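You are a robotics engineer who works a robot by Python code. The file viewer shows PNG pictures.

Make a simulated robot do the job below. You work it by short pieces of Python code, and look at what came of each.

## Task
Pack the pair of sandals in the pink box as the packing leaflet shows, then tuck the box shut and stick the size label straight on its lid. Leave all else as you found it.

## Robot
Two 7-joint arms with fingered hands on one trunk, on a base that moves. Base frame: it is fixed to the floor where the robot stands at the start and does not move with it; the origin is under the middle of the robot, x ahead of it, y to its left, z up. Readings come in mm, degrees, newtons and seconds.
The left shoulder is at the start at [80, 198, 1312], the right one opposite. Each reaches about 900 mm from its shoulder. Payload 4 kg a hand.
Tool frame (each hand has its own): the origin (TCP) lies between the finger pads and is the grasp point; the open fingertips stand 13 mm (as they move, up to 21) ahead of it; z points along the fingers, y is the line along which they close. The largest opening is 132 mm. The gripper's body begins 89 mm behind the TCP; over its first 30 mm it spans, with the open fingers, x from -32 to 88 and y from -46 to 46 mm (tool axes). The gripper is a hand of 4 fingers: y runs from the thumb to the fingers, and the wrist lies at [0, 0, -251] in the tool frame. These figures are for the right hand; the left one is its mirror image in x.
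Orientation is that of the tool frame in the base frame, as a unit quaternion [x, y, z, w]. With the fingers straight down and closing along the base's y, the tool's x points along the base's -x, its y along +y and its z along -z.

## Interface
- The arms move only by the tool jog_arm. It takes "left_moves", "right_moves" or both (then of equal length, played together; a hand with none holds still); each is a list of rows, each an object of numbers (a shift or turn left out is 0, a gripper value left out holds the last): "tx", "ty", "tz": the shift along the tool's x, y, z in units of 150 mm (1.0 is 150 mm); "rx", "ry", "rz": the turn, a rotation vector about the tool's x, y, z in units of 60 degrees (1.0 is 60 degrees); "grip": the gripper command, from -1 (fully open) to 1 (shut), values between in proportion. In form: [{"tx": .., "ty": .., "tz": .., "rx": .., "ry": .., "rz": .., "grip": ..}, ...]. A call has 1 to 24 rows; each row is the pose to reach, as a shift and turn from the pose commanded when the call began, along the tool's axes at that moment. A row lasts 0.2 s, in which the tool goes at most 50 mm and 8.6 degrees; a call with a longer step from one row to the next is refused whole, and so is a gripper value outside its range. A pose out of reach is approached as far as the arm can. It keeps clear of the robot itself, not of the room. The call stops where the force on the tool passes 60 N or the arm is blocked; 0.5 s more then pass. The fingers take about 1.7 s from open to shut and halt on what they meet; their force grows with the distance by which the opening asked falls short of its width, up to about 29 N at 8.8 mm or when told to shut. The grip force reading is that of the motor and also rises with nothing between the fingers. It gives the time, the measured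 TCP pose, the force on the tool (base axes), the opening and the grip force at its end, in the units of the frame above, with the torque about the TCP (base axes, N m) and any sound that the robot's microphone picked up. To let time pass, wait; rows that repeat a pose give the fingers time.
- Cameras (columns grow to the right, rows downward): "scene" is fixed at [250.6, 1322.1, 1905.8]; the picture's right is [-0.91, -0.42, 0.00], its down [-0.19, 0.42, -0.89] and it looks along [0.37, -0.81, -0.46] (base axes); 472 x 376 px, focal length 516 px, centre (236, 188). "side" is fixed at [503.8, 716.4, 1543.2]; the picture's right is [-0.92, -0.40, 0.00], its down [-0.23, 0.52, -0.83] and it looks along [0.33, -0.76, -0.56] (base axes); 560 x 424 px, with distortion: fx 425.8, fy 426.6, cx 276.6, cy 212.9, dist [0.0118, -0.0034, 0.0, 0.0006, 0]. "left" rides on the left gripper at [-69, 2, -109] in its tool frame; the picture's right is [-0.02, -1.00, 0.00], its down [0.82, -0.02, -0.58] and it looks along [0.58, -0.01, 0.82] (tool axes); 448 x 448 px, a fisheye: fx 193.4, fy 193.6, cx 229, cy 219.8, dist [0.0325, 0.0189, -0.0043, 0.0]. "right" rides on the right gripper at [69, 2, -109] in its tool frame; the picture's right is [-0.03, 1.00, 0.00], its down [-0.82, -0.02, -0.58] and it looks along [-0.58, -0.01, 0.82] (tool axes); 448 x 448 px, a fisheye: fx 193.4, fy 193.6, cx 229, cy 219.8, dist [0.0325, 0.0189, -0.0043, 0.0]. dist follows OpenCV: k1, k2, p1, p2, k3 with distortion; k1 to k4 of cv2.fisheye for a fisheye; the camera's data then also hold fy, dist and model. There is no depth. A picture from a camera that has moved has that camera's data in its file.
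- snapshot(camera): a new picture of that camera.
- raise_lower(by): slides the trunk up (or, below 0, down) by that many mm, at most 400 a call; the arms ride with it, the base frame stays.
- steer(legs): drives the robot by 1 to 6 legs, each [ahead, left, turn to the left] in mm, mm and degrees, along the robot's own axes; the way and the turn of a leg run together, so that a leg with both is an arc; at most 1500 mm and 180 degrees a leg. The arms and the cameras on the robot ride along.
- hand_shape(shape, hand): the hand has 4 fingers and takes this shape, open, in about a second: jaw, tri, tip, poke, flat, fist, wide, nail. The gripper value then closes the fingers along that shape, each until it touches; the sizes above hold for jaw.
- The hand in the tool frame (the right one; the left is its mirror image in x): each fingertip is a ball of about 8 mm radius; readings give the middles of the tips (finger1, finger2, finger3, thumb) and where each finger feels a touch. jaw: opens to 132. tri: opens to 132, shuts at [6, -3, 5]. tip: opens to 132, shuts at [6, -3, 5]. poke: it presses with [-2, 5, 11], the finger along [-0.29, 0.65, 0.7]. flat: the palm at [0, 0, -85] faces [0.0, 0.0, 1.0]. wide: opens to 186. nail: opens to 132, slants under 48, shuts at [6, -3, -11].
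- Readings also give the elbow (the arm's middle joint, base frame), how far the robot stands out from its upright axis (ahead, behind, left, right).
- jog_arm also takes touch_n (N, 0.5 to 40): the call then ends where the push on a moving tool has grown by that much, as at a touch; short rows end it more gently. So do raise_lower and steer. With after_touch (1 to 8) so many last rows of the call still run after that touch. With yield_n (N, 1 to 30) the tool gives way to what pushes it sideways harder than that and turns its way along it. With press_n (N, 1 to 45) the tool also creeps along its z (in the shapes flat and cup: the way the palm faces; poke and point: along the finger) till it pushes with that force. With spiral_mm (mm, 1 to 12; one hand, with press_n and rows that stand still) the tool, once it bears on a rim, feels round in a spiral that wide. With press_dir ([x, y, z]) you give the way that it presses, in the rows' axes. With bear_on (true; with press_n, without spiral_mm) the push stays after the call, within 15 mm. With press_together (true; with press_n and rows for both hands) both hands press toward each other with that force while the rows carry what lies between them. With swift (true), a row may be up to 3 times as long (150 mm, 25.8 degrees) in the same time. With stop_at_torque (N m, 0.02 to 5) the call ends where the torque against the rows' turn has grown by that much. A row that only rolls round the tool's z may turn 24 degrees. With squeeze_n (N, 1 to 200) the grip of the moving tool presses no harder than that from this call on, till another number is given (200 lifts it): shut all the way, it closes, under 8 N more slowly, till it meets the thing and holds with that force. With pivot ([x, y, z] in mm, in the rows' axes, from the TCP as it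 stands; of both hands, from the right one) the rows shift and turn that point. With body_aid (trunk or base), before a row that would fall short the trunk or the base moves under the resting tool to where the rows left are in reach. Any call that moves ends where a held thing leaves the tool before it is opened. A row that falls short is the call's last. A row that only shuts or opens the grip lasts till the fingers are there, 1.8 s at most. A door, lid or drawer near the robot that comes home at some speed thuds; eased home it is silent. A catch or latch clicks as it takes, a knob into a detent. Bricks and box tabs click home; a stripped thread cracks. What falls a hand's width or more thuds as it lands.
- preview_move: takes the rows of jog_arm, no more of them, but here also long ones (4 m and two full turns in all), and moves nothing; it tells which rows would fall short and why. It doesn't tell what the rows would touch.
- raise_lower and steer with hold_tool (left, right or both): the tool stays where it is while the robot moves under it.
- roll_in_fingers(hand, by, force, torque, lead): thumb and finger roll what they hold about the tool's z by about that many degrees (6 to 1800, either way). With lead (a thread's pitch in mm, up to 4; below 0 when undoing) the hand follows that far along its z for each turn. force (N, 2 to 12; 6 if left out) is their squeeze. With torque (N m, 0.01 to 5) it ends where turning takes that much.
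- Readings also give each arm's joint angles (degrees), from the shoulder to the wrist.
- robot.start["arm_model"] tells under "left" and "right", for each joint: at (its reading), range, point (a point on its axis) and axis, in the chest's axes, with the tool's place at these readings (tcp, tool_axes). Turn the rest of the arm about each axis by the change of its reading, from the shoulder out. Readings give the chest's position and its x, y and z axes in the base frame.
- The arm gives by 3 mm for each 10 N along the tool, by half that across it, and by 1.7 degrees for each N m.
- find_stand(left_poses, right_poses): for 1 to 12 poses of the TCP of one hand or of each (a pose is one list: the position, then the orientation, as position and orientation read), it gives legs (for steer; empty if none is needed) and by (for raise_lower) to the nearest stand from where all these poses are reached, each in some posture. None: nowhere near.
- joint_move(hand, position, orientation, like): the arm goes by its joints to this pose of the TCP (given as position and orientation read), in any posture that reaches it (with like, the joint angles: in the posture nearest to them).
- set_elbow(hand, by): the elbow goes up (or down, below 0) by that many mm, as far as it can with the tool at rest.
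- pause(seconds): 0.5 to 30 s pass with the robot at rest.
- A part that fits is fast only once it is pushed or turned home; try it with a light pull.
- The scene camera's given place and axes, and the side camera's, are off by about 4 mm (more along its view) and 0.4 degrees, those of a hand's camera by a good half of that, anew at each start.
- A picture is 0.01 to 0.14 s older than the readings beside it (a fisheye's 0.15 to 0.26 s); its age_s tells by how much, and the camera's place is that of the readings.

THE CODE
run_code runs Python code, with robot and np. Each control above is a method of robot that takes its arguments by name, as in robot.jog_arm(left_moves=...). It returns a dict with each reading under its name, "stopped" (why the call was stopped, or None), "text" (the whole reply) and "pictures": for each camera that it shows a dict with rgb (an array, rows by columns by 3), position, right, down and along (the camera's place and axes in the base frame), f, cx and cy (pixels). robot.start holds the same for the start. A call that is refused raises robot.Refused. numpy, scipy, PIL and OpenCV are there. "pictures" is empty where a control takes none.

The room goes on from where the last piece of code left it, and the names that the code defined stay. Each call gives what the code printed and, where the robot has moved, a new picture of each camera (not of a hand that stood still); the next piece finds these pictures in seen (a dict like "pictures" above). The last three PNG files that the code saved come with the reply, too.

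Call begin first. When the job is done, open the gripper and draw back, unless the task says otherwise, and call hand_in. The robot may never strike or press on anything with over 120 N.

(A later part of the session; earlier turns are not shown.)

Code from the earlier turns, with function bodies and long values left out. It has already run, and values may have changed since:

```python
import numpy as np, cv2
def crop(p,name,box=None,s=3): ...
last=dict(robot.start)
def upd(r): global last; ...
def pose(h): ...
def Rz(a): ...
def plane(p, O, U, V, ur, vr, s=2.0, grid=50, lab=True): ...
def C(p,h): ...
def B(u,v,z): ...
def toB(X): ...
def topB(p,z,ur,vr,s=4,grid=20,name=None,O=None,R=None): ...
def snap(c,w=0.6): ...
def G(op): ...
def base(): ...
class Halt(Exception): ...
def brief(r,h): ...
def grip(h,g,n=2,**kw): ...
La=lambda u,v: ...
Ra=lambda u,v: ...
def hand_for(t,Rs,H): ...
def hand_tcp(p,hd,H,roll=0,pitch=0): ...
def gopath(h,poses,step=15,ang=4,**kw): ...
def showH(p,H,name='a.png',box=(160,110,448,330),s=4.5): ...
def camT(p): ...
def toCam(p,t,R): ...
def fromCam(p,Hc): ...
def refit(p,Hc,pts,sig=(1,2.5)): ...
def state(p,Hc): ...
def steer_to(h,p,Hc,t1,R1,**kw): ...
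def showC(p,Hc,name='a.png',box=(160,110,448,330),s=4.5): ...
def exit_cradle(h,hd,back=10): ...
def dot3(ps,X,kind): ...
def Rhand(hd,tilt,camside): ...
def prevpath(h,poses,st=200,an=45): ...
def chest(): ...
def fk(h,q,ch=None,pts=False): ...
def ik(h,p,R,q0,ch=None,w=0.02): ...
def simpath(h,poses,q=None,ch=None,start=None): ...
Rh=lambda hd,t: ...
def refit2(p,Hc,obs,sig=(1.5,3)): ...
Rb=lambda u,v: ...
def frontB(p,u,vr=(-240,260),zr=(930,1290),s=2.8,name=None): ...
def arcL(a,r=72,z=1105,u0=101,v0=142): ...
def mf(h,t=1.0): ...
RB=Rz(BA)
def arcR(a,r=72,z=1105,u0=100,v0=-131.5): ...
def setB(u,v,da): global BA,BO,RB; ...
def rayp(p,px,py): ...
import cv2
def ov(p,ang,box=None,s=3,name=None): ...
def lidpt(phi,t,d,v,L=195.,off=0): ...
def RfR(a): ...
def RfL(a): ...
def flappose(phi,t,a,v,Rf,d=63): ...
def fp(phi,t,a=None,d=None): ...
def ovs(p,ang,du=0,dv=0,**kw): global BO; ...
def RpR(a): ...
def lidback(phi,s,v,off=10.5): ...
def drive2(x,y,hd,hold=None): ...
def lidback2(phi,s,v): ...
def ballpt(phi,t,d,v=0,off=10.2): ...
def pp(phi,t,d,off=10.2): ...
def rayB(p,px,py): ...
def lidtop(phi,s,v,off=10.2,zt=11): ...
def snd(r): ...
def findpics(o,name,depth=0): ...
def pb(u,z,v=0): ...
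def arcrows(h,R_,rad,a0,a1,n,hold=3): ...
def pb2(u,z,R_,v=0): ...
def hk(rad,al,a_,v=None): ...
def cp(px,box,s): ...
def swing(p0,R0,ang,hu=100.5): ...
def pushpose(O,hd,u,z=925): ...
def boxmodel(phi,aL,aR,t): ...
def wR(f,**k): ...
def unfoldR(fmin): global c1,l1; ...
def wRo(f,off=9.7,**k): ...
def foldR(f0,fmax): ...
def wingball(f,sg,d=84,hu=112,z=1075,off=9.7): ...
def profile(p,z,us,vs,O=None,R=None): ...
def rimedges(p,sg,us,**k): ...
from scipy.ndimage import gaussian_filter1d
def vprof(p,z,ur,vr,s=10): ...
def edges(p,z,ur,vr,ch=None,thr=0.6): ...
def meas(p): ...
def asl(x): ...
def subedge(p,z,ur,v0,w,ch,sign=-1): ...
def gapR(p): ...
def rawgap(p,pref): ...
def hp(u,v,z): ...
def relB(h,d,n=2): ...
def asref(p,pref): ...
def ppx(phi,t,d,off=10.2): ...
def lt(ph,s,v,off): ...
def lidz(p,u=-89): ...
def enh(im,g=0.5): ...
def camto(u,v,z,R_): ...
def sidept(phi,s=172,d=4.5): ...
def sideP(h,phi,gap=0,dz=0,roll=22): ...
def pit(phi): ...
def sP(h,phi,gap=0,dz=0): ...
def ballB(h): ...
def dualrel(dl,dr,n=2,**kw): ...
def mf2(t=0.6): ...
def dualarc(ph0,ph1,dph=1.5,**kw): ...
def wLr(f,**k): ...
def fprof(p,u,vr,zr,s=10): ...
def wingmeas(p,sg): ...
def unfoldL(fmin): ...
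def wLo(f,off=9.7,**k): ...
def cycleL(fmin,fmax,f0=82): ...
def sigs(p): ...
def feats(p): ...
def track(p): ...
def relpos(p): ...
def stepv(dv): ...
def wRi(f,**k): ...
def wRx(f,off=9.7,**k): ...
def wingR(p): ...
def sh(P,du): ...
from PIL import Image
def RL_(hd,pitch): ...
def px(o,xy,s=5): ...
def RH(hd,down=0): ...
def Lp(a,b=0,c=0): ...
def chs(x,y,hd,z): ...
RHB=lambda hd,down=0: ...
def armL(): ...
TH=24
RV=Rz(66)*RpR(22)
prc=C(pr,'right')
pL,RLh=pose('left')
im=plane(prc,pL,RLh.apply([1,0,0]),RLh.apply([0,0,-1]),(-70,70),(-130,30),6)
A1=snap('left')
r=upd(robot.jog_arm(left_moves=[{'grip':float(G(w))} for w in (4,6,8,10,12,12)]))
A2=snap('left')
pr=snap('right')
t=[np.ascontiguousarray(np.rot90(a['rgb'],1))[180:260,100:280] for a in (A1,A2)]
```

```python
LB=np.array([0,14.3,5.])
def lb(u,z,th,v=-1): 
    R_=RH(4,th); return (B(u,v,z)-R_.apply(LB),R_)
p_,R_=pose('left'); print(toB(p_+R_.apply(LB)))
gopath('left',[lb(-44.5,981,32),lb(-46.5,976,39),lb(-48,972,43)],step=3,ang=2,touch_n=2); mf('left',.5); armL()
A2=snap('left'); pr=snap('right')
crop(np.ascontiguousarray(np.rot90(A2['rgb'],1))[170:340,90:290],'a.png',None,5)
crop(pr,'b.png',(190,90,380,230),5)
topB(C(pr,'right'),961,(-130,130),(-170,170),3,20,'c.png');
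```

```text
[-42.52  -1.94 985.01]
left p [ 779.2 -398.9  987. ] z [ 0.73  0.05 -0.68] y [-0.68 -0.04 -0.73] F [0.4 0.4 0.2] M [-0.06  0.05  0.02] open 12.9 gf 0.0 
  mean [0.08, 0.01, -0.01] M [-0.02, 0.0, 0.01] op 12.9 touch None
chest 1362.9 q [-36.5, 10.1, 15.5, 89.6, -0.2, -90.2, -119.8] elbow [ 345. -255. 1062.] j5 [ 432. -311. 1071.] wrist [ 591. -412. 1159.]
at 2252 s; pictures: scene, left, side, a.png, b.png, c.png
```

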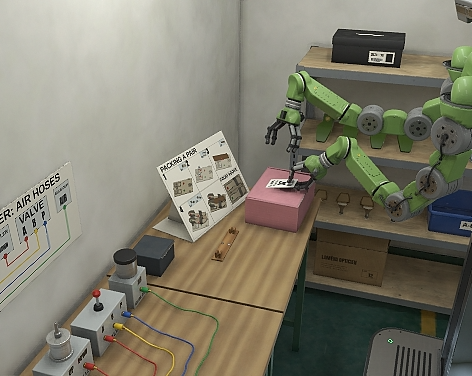

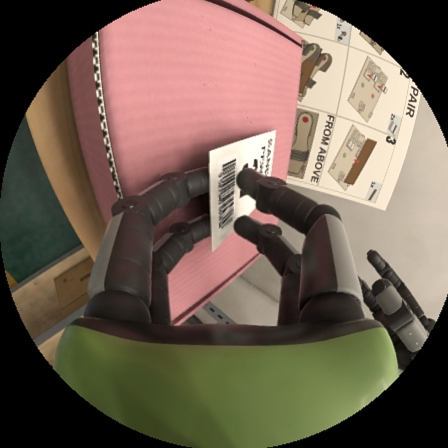

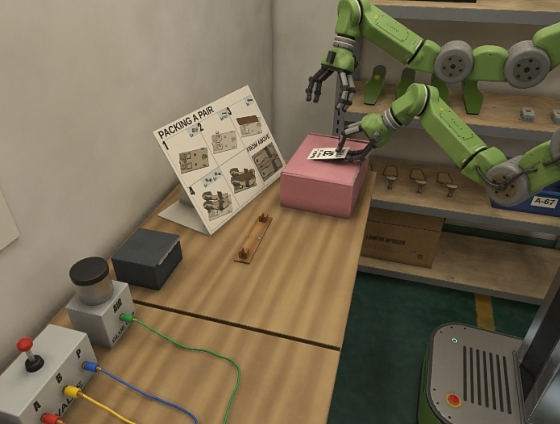

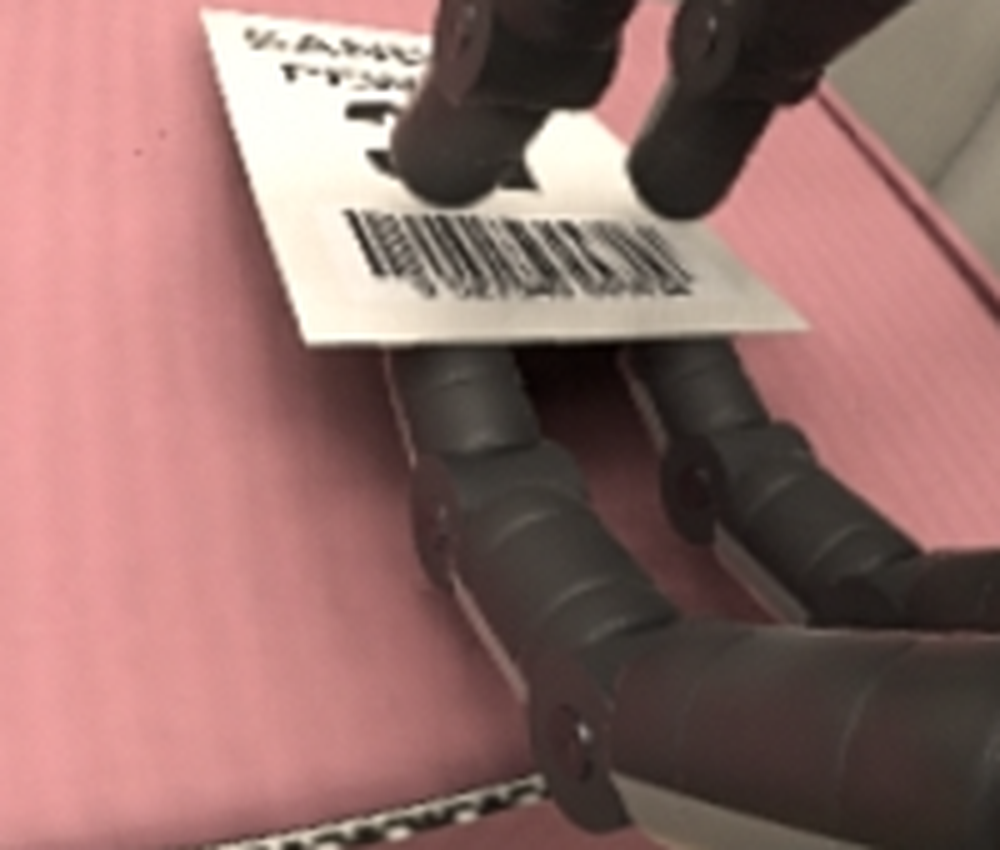

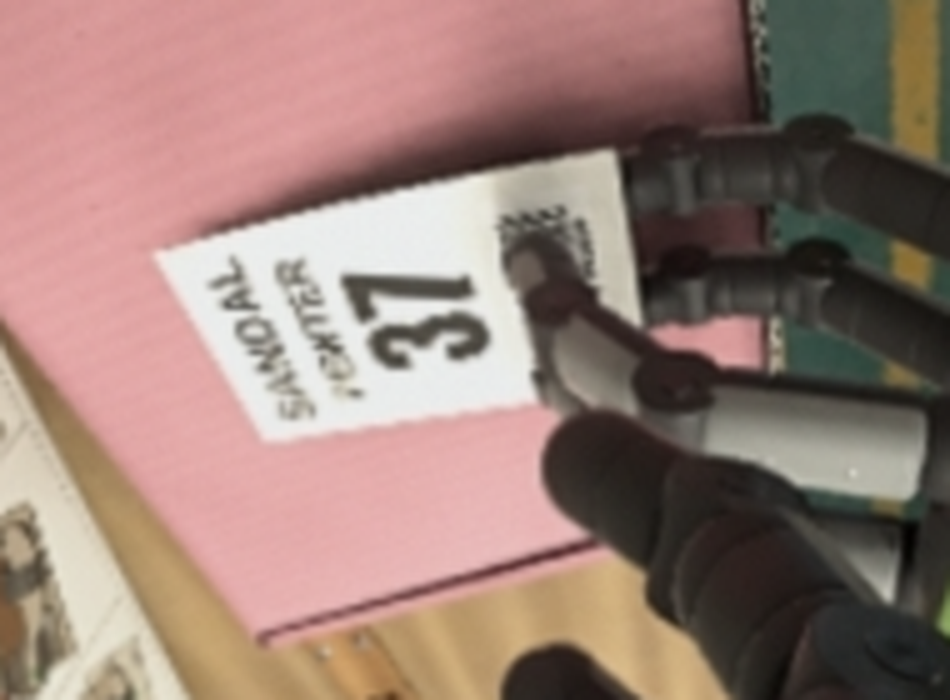

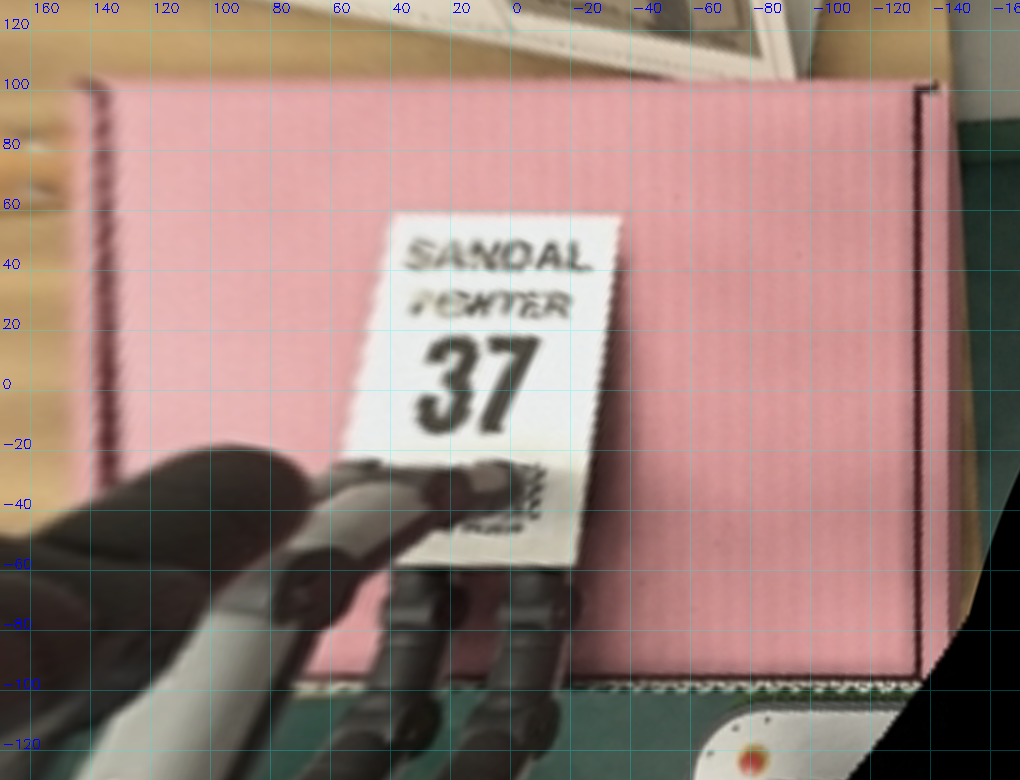

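```python
gopath('left',[lb(-54,972.5,43)],step=3,touch_n=2)
robot.pause(seconds=.5)
A2=snap('left'); pr=snap('right')
crop(np.ascontiguousarray(np.rot90(A2['rgb'],1))[170:340,90:290],'a.png',None,5)
topB(C(pr,'right'),961,(-130,130),(-170,170),3,20,'c.png');
```

```text
left p [ 772.  -400.2  987. ] z [ 0.73  0.05 -0.68] y [-0.68 -0.04 -0.73] F [0.8 0.4 0.1] M [ 0.01 -0.01  0.  ] open 12.9 gf 0.0
at 2255 s; pictures: scene, left, side, a.png, c.png
```

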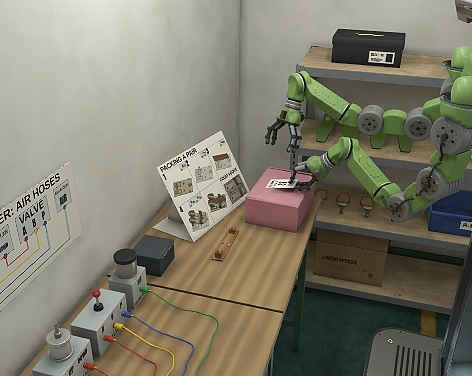

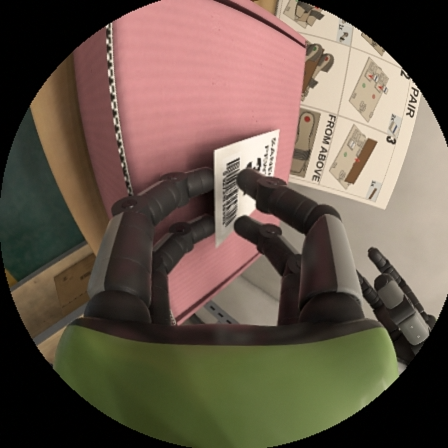

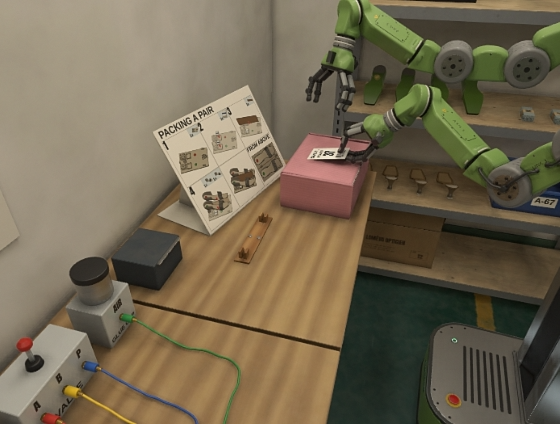

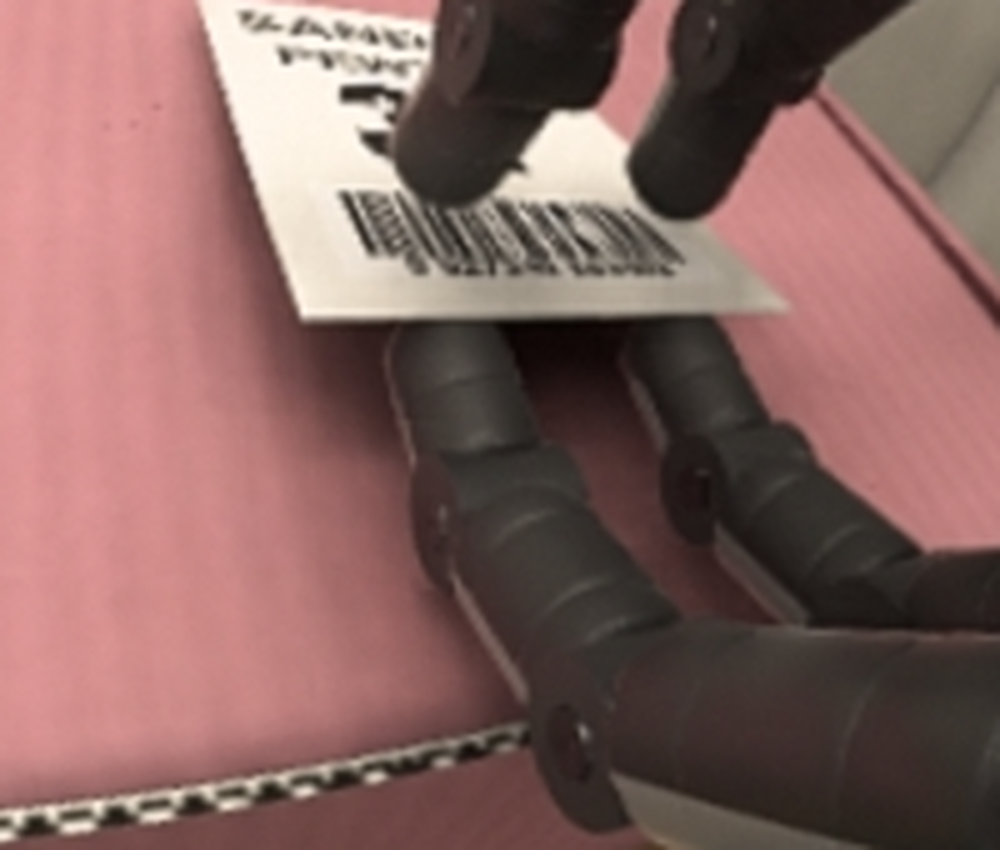

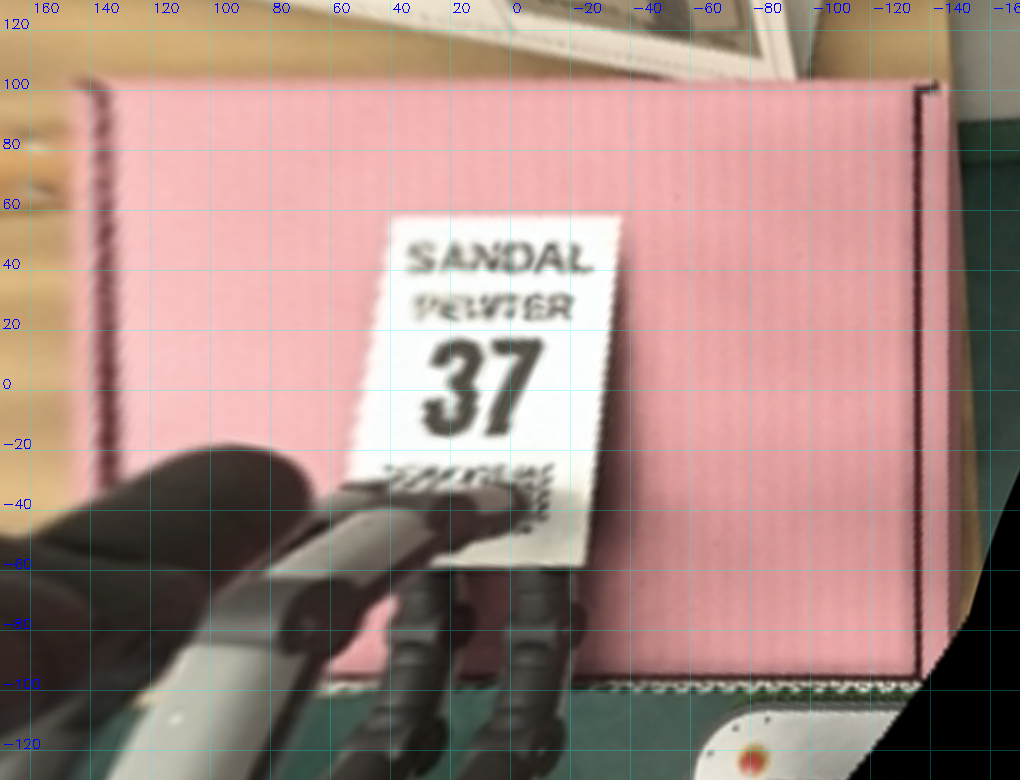

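```python
gopath('left',[lb(-62,973,43),lb(-72,975,43)],step=2,touch_n=2)
robot.pause(seconds=1)
A2=snap('left'); pr=snap('right')
crop(np.ascontiguousarray(np.rot90(A2['rgb'],1))[140:310,90:290],'a.png',None,5)
topB(C(pr,'right'),961,(-130,130),(-170,170),3,20,'c.png');
```

```text
left p [ 753.2 -401.1  989.7] z [ 0.73  0.05 -0.68] y [-0.68 -0.04 -0.73] F [ 0.  -0.3  0.9] M [0.01 0.02 0.01] open 12.9 gf 0.1
at 2260 s; pictures: scene, left, side, a.png, c.png
```

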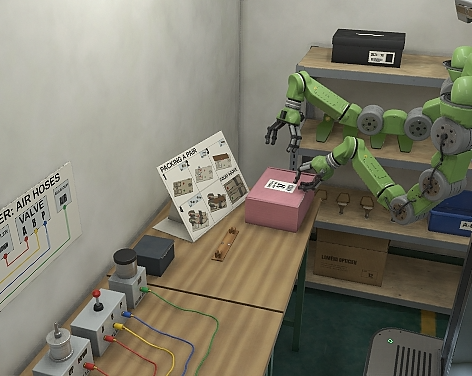

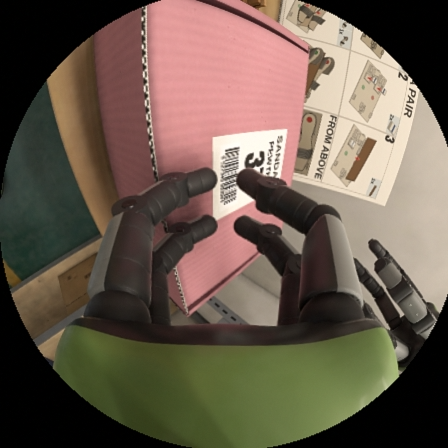

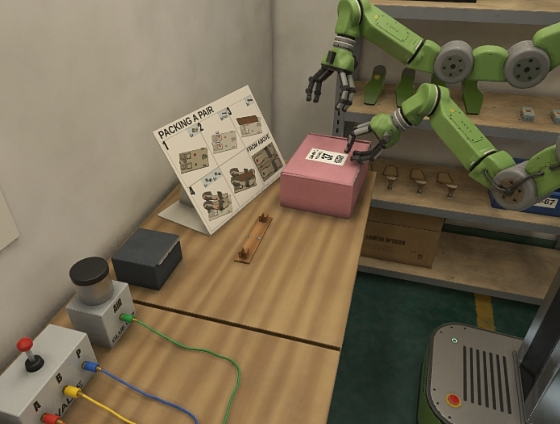

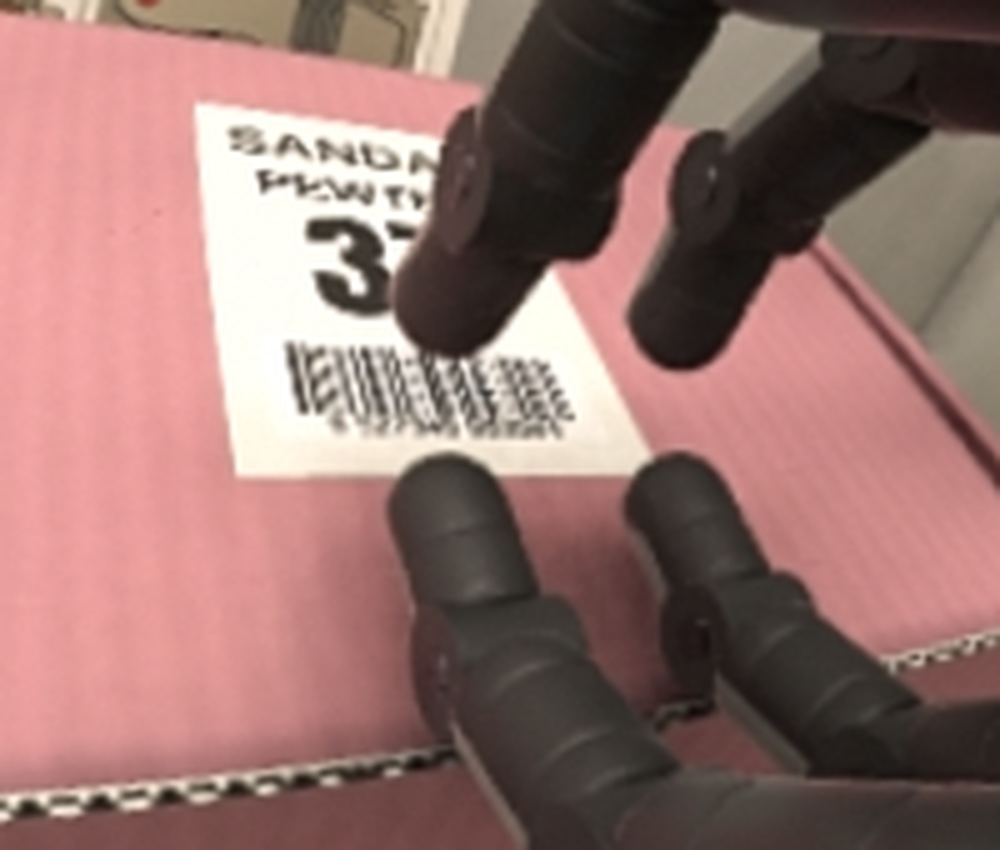

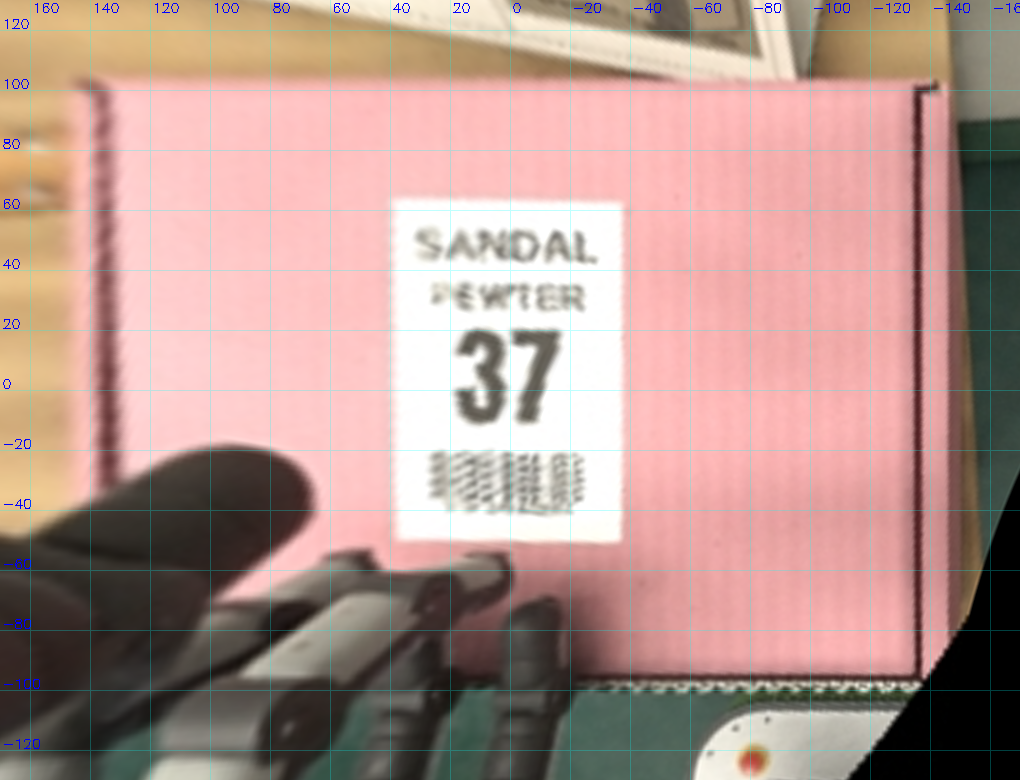

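```python
try:
    gopath('left',[lb(-85,1010,43),(B(-80,120,1110),RH(4,43)),(B(-60,260,1130),RH(4,43))],step=15,grip=G(40))
except Halt as e: print(e)
armL()
r=robot.steer(legs=[[60,0,0]],hold_tool='both'); upd(r); print(r['stopped'],base())
R0=RpR(0)
try:
    gopath('right',[(B(20,-30,1080),Rz(30)*RpR(8)),(B(6,0,1020),R0)],step=15,ang=5,grip=G(14))
except Halt as e: print(e)
robot.pause(seconds=.5); pr=snap('right'); topB(C(pr,'right'),959,(-130,130),(-170,170),3,20,'c.png');
print(last['right_fingertips'],last['right_joint angles'])
```

```text
left p [ 740.6 -140.5 1127.7] z [ 0.73  0.05 -0.68] y [-0.68 -0.05 -0.73] F [ 0.2  0.2 -0.5] M [ 0.01 -0.07  0.01] open 40.4 gf 0.1 
chest 1356.5 q [1.1, -1.6, 36.3, 110.3, 42.4, -121.2, -139.0] elbow [ 352. -173. 1071.] j5 [ 437. -165. 1131.] wrist [ 555. -155. 1300.]
None [ 224.4 -381.     4.2]
right p [ 826.5 -395.8 1019.9] z [-0. -0. -1.] y [-0.07  1.   -0.  ] F [ 0.2  0.9 -0.4] M [ 0.03 -0.04 -0.01] open 13.3 gf 0.0 
[[18.6, 15.1, 4.5], [-18.1, 14.5, 4.7], [-17.3, -15.7, 4.4], [17.4, -14.8, 5.1]] [-15.2, 26.6, 40.7, 47.6, 114.9, 153.7, 40.4]
at 2273 s; pictures: scene, right, left, side, c.png
```

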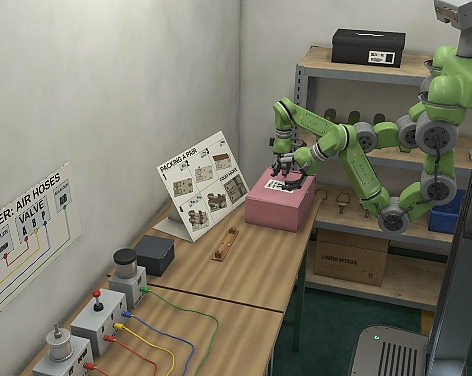

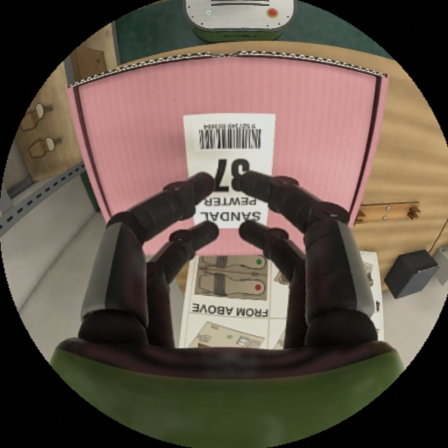

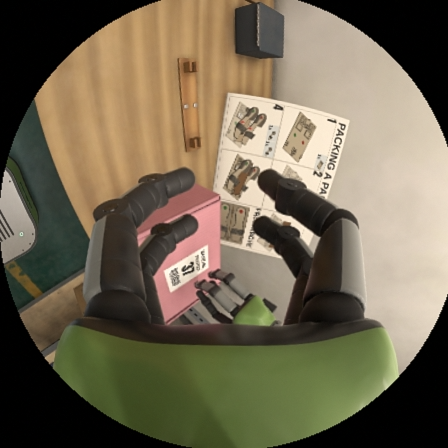

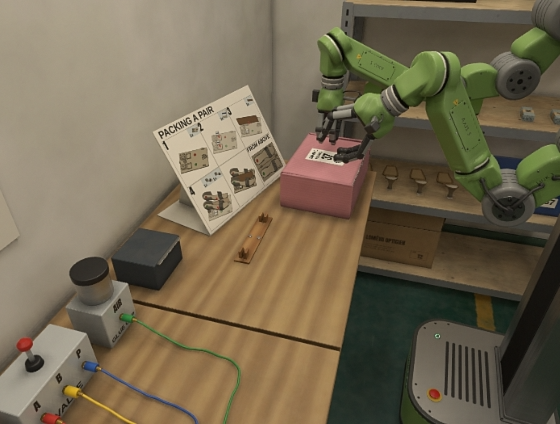

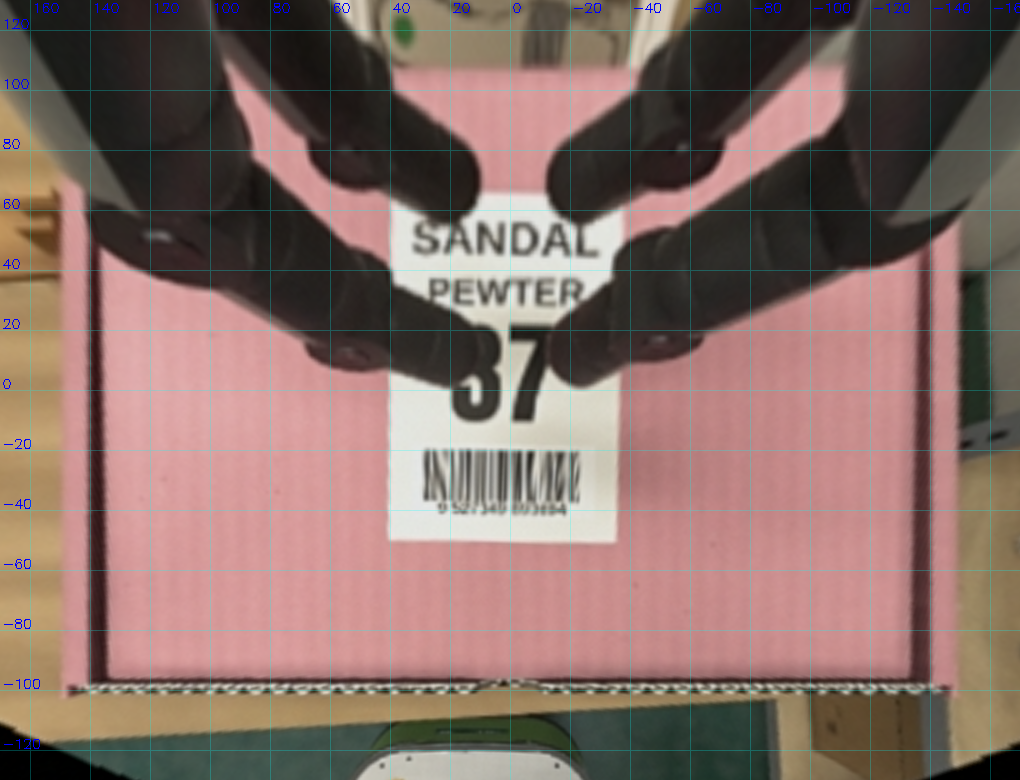

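```python
R1=RpR(1.2)
def presslabel(u,v,Fmax=10,zmin=962):
    gopath('right',[(B(u,v,985),R1)],step=10,q=True)
    gopath('right',[(B(u,v,976),R1)],step=4,q=True,touch_n=3)
    for z in np.arange(974,zmin,-1.5):
        r=gopath('right',[(B(u,v,z),R1)],step=3,q=True); snd(r)
        r=robot.pause(seconds=.5); F=r['right_mean force']
        print(z,toB(pose('right')[0]).round(1),np.round(F,1),[t is not None for t in (r.get('right_touch') or [])])
        if F[2]>Fmax: break
    robot.pause(seconds=1.5)
    gopath('right',[(B(u,v,985),R1)],step=4,q=True)
presslabel(7,1,9)
gopath('right',[(B(20,0,1020),R0)],step=15)
robot.pause(seconds=.5); pr=snap('right'); topB(C(pr,'right'),959,(-130,130),(-170,170),3,20,'c.png');
p=snap('side'); crop(p,'a.png',(260,110,400,230),7)
```

```text
974.0 [  5.6   1.4 974.5] [ 0.  -0.3  0.9] [False, False, False, True]
972.5 [  7.5   0.8 973.8] [-0.6  0.1  3.4] [False, True, False, True]
971.0 [  7.7   0.7 973.6] [-0.5 -1.6  8.9] [True, True, True, True]
969.5 [  7.7   1.3 973.5] [-1.7 -2.  16.2] [True, True, True, True]
right p [ 842.8 -394.6 1020.2] z [-0. -0. -1.] y [-0.07  1.    0.  ] F [0.6 0.  0. ] M [-0.01 -0.02  0.02] open 14.8 gf 0.0
at 2285 s; pictures: scene, right, side, c.png, a.png
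```

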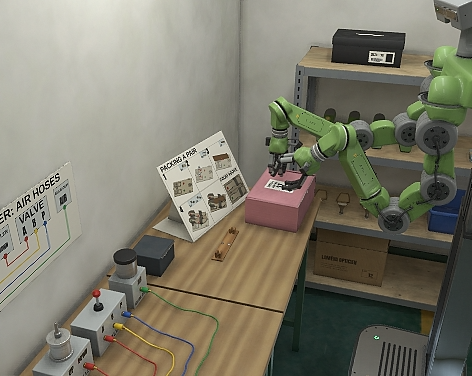

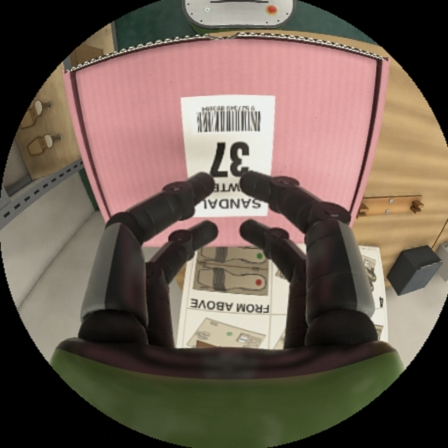

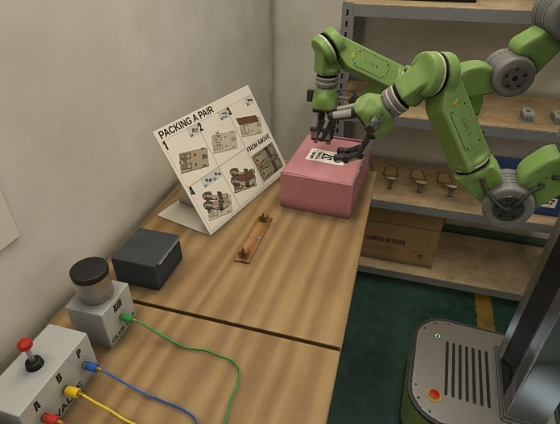

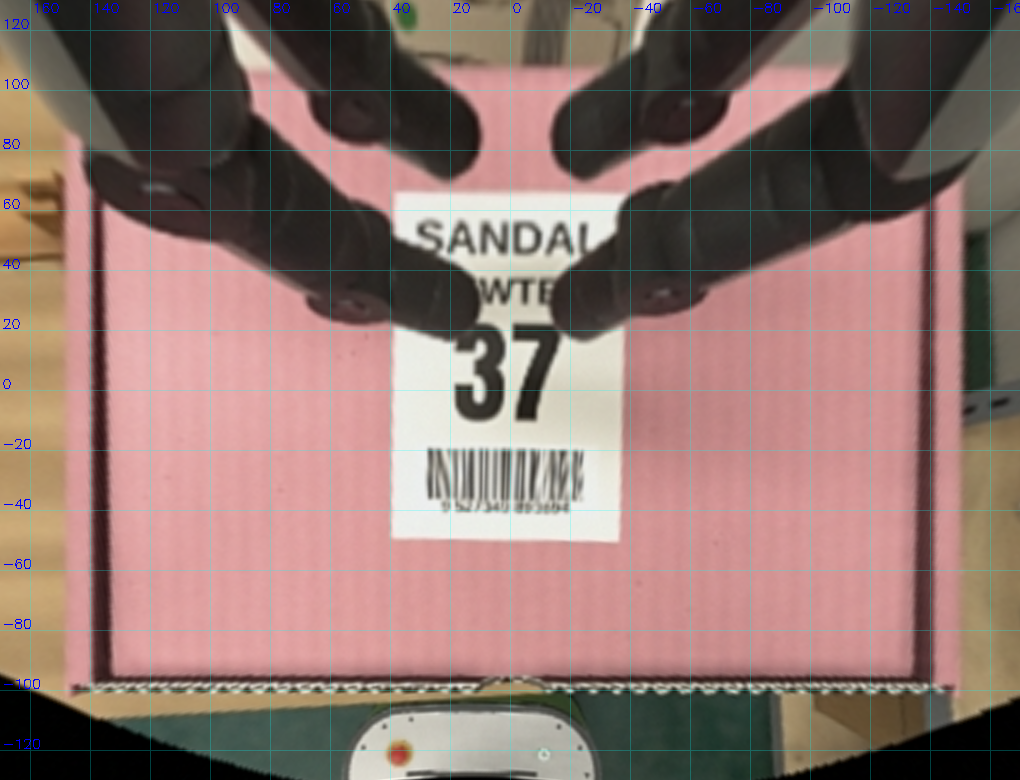

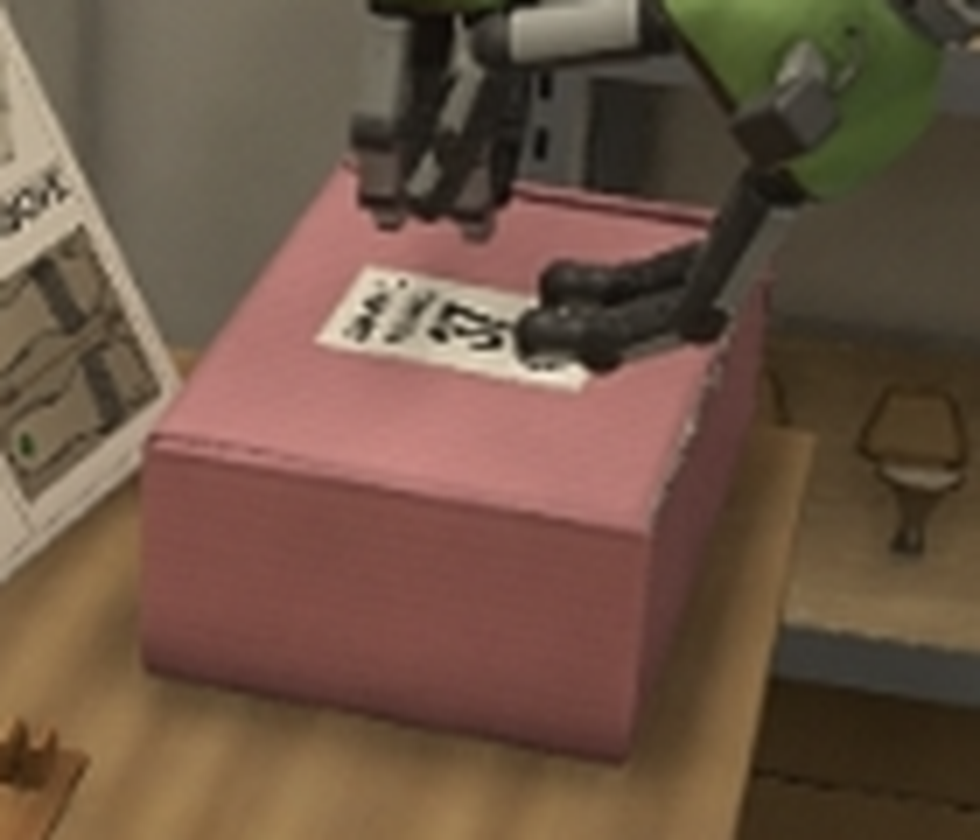

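```python
grip('right',G(42),3)
print(last['right_fingertips'])
def presslabel(u,v,Fmax=8,z0=980):
    gopath('right',[(B(u,v,992),R1)],step=10,q=True)
    gopath('right',[(B(u,v,z0+1),R1)],step=4,q=True,touch_n=3)
    for z in np.arange(z0,966,-1.0):
        r=gopath('right',[(B(u,v,z),R1)],step=3,q=True); snd(r)
        r=robot.pause(seconds=.5); F=r['right_mean force']
        if F[2]>1: print(z,toB(pose('right')[0]).round(1),np.round(F,1),[t is not None for t in (r.get('right_touch') or [])])
        if F[2]>Fmax: break
    robot.pause(seconds=1.5)
    gopath('right',[(B(u,v,992),R1)],step=4,q=True)
for u in (36,-22,7): presslabel(u,1)
gopath('right',[(B(45,0,1050),R0)],step=15,grip=G(120))
robot.pause(seconds=.5); pr=snap('right'); topB(C(pr,'right'),959,(-130,130),(-170,170),3,20,'c.png');
```

```text
right p [ 842.3 -395.1 1019.5] z [-0. -0. -1.] y [-0.07  1.    0.  ] F [-0.1 -0.1 -0.1] M [-0.04  0.03  0.02] open 42.3 gf 0.1 
[[18.2, 28.4, 4.4], [-17.8, 29.6, 6.2], [-18.0, -28.5, 5.1], [18.3, -28.0, 4.8]]
974.0 [ 35.8   0.1 975.8] [ 0.6 -0.4  2.4] [False, True, True, False]
973.0 [ 37.1   2.  973.5] [-1.3 -0.7  6.6] [True, False, True, False]
972.0 [ 37.    1.7 974. ] [1.  0.8 8.3] [True, False, True, False]
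972.0 [-21.3   1.6 973.3] [ 0.8 -0.4  2.2] [False, False, True, False]
971.0 [-21.4   1.4 973.4] [ 1.  -0.   5.8] [False, True, True, False]
970.0 [-21.5   1.3 973.3] [-0.3  0.1 12.2] [True, True, True, False]
974.0 [  6.9  -0.3 973.3] [-0.2  0.5  1.9] [True, False, False, False]
973.0 [  7.8   0.4 974.3] [ 0.3 -0.4  2.1] [True, True, True, False]
972.0 [  7.4   0.7 974. ] [ 1.1 -0.5  5.6] [True, True, True, False]
971.0 [  7.2   2.2 973.5] [ 0.1 -1.5 10.6] [True, True, True, False]
right p [ 866.4 -393.5 1050.3] z [-0.01 -0.   -1.  ] y [-0.07  1.    0.  ] F [-0.3  0.2 -0.2] M [ 0.01  0.01 -0.01] open 120.1 gf 0.0
at 2336 s; pictures: scene, right, side, c.png
```

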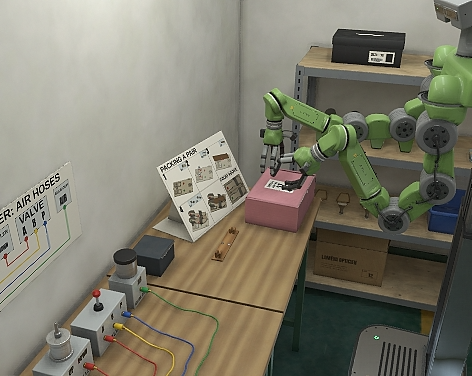

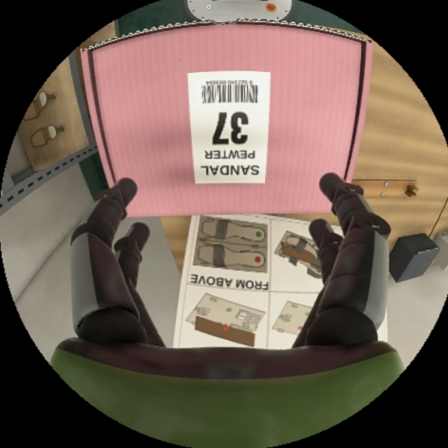

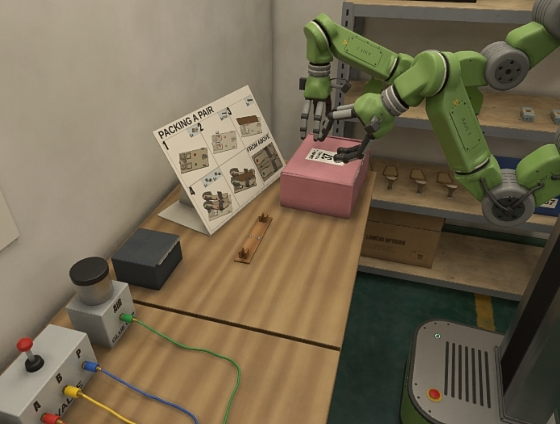

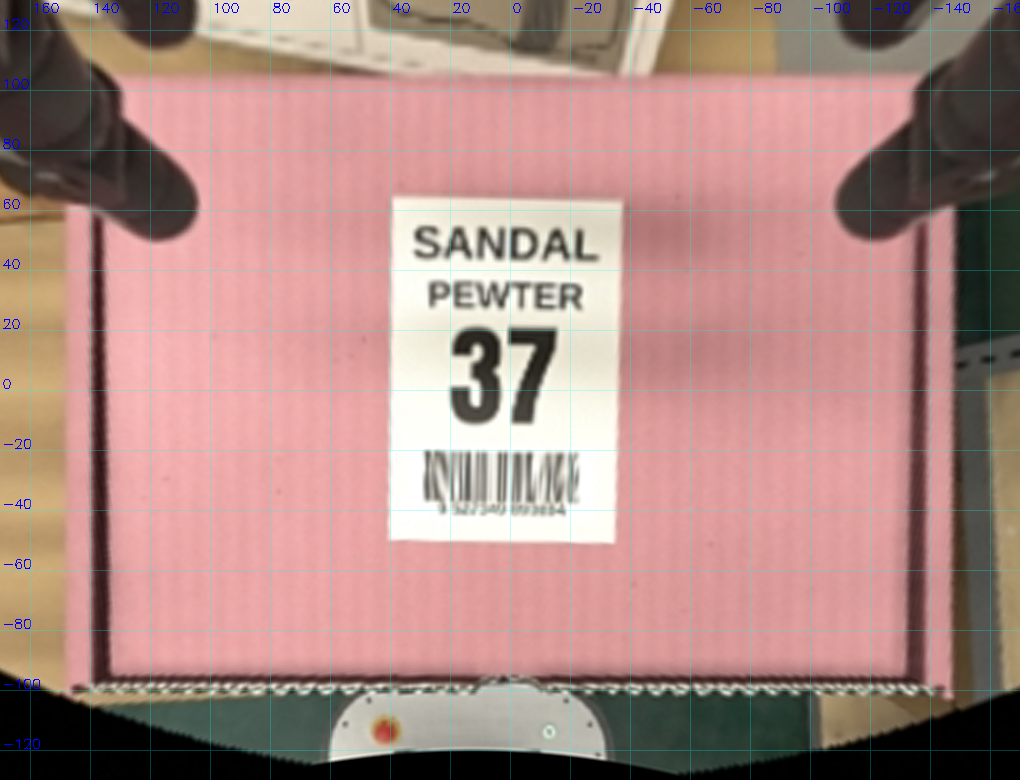

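```python
def labelbox(p):
    im=topB(C(p,'right'),960,(-110,115),(-160,160),4,0).astype(float)
    g=im[...,1]/np.maximum(im[...,0],1); m=((g>0.88)&(im[...,0]>150)).astype(np.uint8)
    m[:,:400]=0;m[:,880:]=0;m[:100]=0;m[780:]=0
    cs,_=cv2.findContours(m,cv2.RETR_EXTERNAL,cv2.CHAIN_APPROX_NONE); c=max(cs,key=cv2.contourArea)
    (x,y),(w,h),a=cv2.minAreaRect(c)
    col=im[:,330:380].mean((1,2)); d=gaussian_filter1d(col,2,order=1); i=800+np.argmin(d[800:870])
    return dict(u=round(115-y/4,1),v=round(160-x/4,1),w=round(w/4,1),h=round(h/4,1),ang=round(a,2),front=round(115-i/4,1))
print(labelbox(pr))
gopath('right',[(B(2,1,990),R1)],step=15,grip=G(14))
gopath('right',[(B(2,1,975.5),R1)],step=3,touch_n=2)
t=pose('right')[1].inv().apply(RB.apply([1,0,0]))/150
r=upd(robot.jog_arm(right_moves=[{'tx':0.0}]*6,press_n=2)); brief(r,'right')
for k in range(2):
    r=upd(robot.jog_arm(right_moves=[{'tx':float(t[0]*d),'ty':float(t[1]*d)} for d in (1,2,3,4,5)],press_n=2)); brief(r,'right'); print(toB(pose('right')[0]))
gopath('right',[(pose('right')[0]+[0,0,15],R1)],step=4,q=True)
gopath('right',[(B(45,0,1050),R0)],step=15,grip=G(120))
robot.pause(seconds=1); pr2=snap('right'); print(labelbox(pr2)); topB(C(pr2,'right'),959,(-130,130),(-170,170),3,20,'c.png');
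```

```text
{'u': 6.4, 'v': 1.9, 'w': 75.8, 'h': 113.6, 'ang': 0.93, 'front': np.float64(-94.8)}
right p [ 821.3 -395.6  989.7] z [ 0.02  0.   -1.  ] y [-0.07  1.   -0.  ] F [ 0.3 -0.1 -0.4] M [-0.03  0.03 -0.03] open 50.2 gf 0.1 
right p [ 822.8 -393.4  975.1] z [ 0.02  0.   -1.  ] y [-0.07  1.   -0.  ] F [ 0.5 -0.5 -0.7] M [ 0.01  0.02 -0.01] open 14.3 gf 0.1 
right p [ 822.4 -393.7  972.5] z [ 0.02 -0.   -1.  ] y [-0.07  1.   -0.  ] F [-0.6 -0.5  3.7] M [-0.04  0.02 -0.02] open 14.5 gf 0.1 
    touch [None, None, [-20.4, -13.6, 14.9], [17.8, -16.9, 14.0]]
right p [ 827.6 -392.1  974.4] z [ 0.02  0.   -1.  ] y [-0.07  1.   -0.  ] F [-0.3 -0.4  2.7] M [ 0.   -0.03  0.  ] open 13.4 gf 0.0 
    touch [None, [-19.5, 13.5, 15.1], [-19.4, -13.6, 15.1], None]
[  7.53   3.11 974.4 ]
right p [ 833.4 -393.3  973.7] z [ 0.02 -0.   -1.  ] y [-0.07  1.   -0.  ] F [ 0.1 -0.4  2. ] M [-0.03 -0.02 -0.01] open 14.6 gf 0.0 
    touch [None, None, [-18.4, -13.9, 13.4], None]
[ 13.23   1.51 973.7 ]
right p [ 865.2 -391.3 1051.1] z [ 0.  0. -1.] y [-0.07  1.    0.  ] F [0.6 0.8 0.5] M [ 0.   -0.01  0.02] open 115.0 gf 0.0 
{'u': 6.6, 'v': 2.6, 'w': 76.0, 'h': 113.8, 'ang': 0.82, 'front': np.float64(-95.0)}
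at 2348 s; pictures: scene, side, c.png
```

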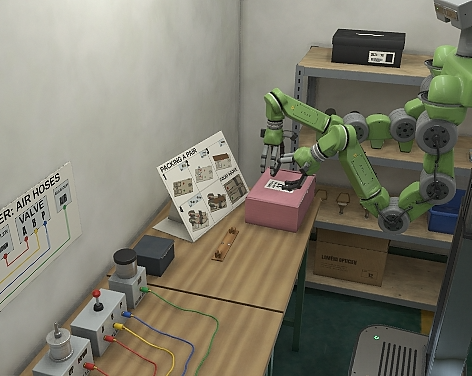

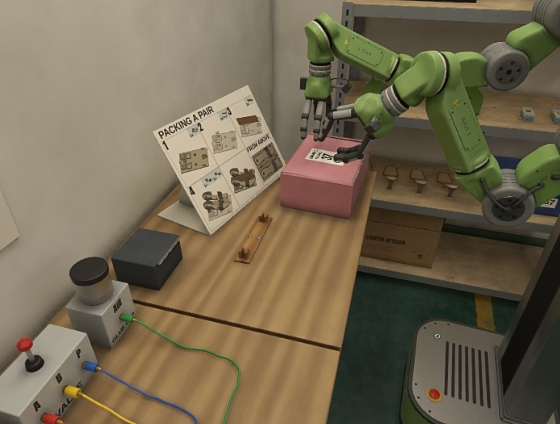

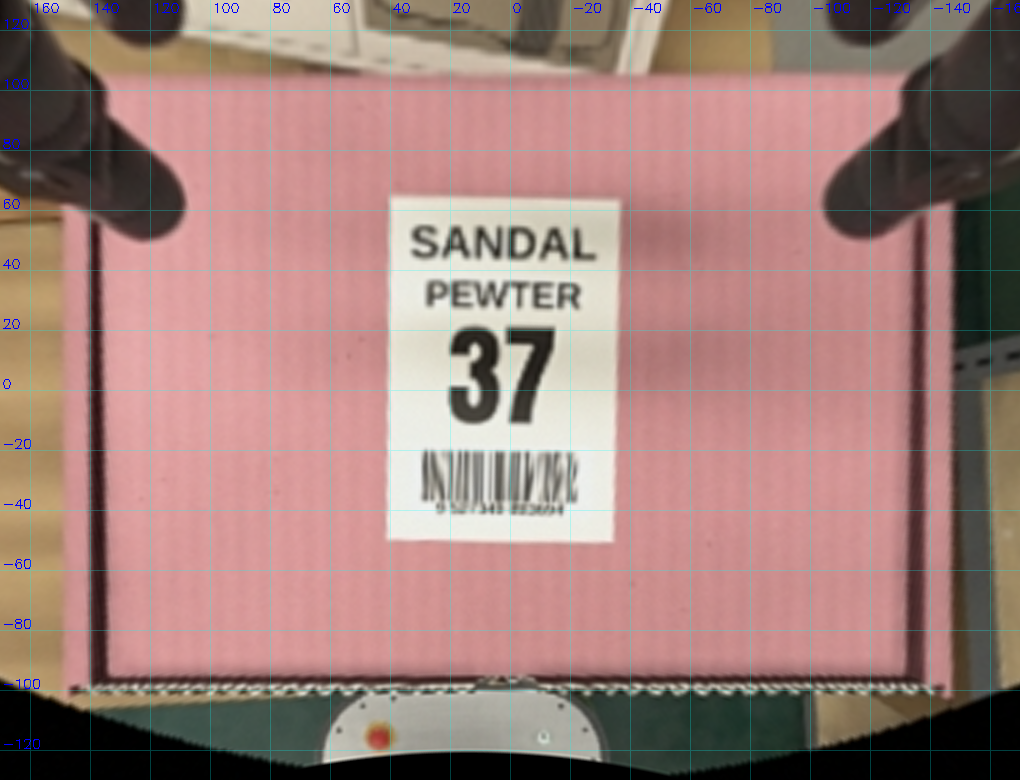

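```python
S0=snap('side')
def boxshift():
    a=S0['rgb'][185:222,278:356].astype(np.float32).mean(2); b=snap('side')['rgb'][185:222,278:356].astype(np.float32).mean(2)
    (dx,dy),_=cv2.phaseCorrelate(a,b); return round(dx,2),round(dy,2)
def wipe(w,N=5):
    gopath('right',[(B(-24,2,1000),R1)],step=15,q=True)
    grip('right',G(w),3)
    gopath('right',[(B(-24,2,975),R1)],step=4,touch_n=2,q=True)
    t=pose('right')[1].inv().apply(RB.apply([1,0,0]))/150
    r=upd(robot.jog_arm(right_moves=[{'tx':0.0}]*5,press_n=N))
    for k in range(5):
        r=upd(robot.jog_arm(right_moves=[{'tx':float(t[0]*d),'ty':float(t[1]*d)} for d in (2,4,6,8,10,12)],press_n=N))
        s=boxshift(); print(toB(pose('right')[0]).round(1),r['right_ft_force'],r['stopped'],s)
        if max(map(abs,s))>0.8: break
    gopath('right',[(pose('right')[0]+[0,0,18],R1)],step=4,q=True)
    return max(map(abs,s))<=0.8
if wipe(8): wipe(40)
gopath('right',[(B(45,0,1050),R0)],step=15,grip=G(120))
robot.pause(seconds=1); pr2=snap('right'); print(labelbox(pr2)); topB(C(pr2,'right'),959,(-130,130),(-170,170),3,20,'c.png');
```

```text
right p [ 794.4 -396.9  999.4] z [ 0.01  0.   -1.  ] y [-0.06  1.    0.  ] F [-0.3 -0.1 -0.3] M [ 0.01 -0.01 -0.01] open 8.9 gf 0.0 
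[-10.1   2.7 972.2] [-3.0, 0.2, 6.3] None (0.02, -0.01)
[  0.9   2.3 972.7] [-1.5, 0.2, 7.2] None (-0.05, -0.01)
[ 12.6   2.5 973.8] [-1.8, -0.4, 4.2] None (-0.05, -0.02)
[ 24.6   3.  971.8] [-0.1, 2.2, 5.2] None (-0.02, 0.01)
[ 36.    2.5 973.8] [-2.0, -1.0, 4.4] None (-0.05, 0.02)
right p [ 795.4 -393.9 1002.3] z [ 0.02 -0.   -1.  ] y [-0.06  1.   -0.  ] F [0.9 0.2 0.1] M [-0.02 -0.02 -0.03] open 38.6 gf 0.1 
[-10.3   3.1 972.8] [-2.1, 0.7, 5.6] None (0.03, 0.04)
[ -0.3   3.1 973.7] [-2.9, 0.3, 5.5] None (0.0, 0.05)
[ 11.    3.5 973.2] [-1.2, -1.4, 4.1] None (0.02, 0.04)
[ 24.2   3.6 974. ] [-1.8, 0.7, 5.8] None (0.04, 0.02)
[ 36.    3.  975.1] [-2.9, -0.3, 4.9] None (-0.02, 0.02)
right p [ 865.3 -391.5 1052. ] z [ 0. -0. -1.] y [-0.07  1.   -0.  ] F [-0.5  0.6  0. ] M [-0.03  0.03  0.  ] open 119.4 gf 0.1 
{'u': 8.0, 'v': 2.0, 'w': 75.8, 'h': 113.8, 'ang': 1.12, 'front': np.float64(-93.2)}
at 2391 s; pictures: scene, side, c.png
```

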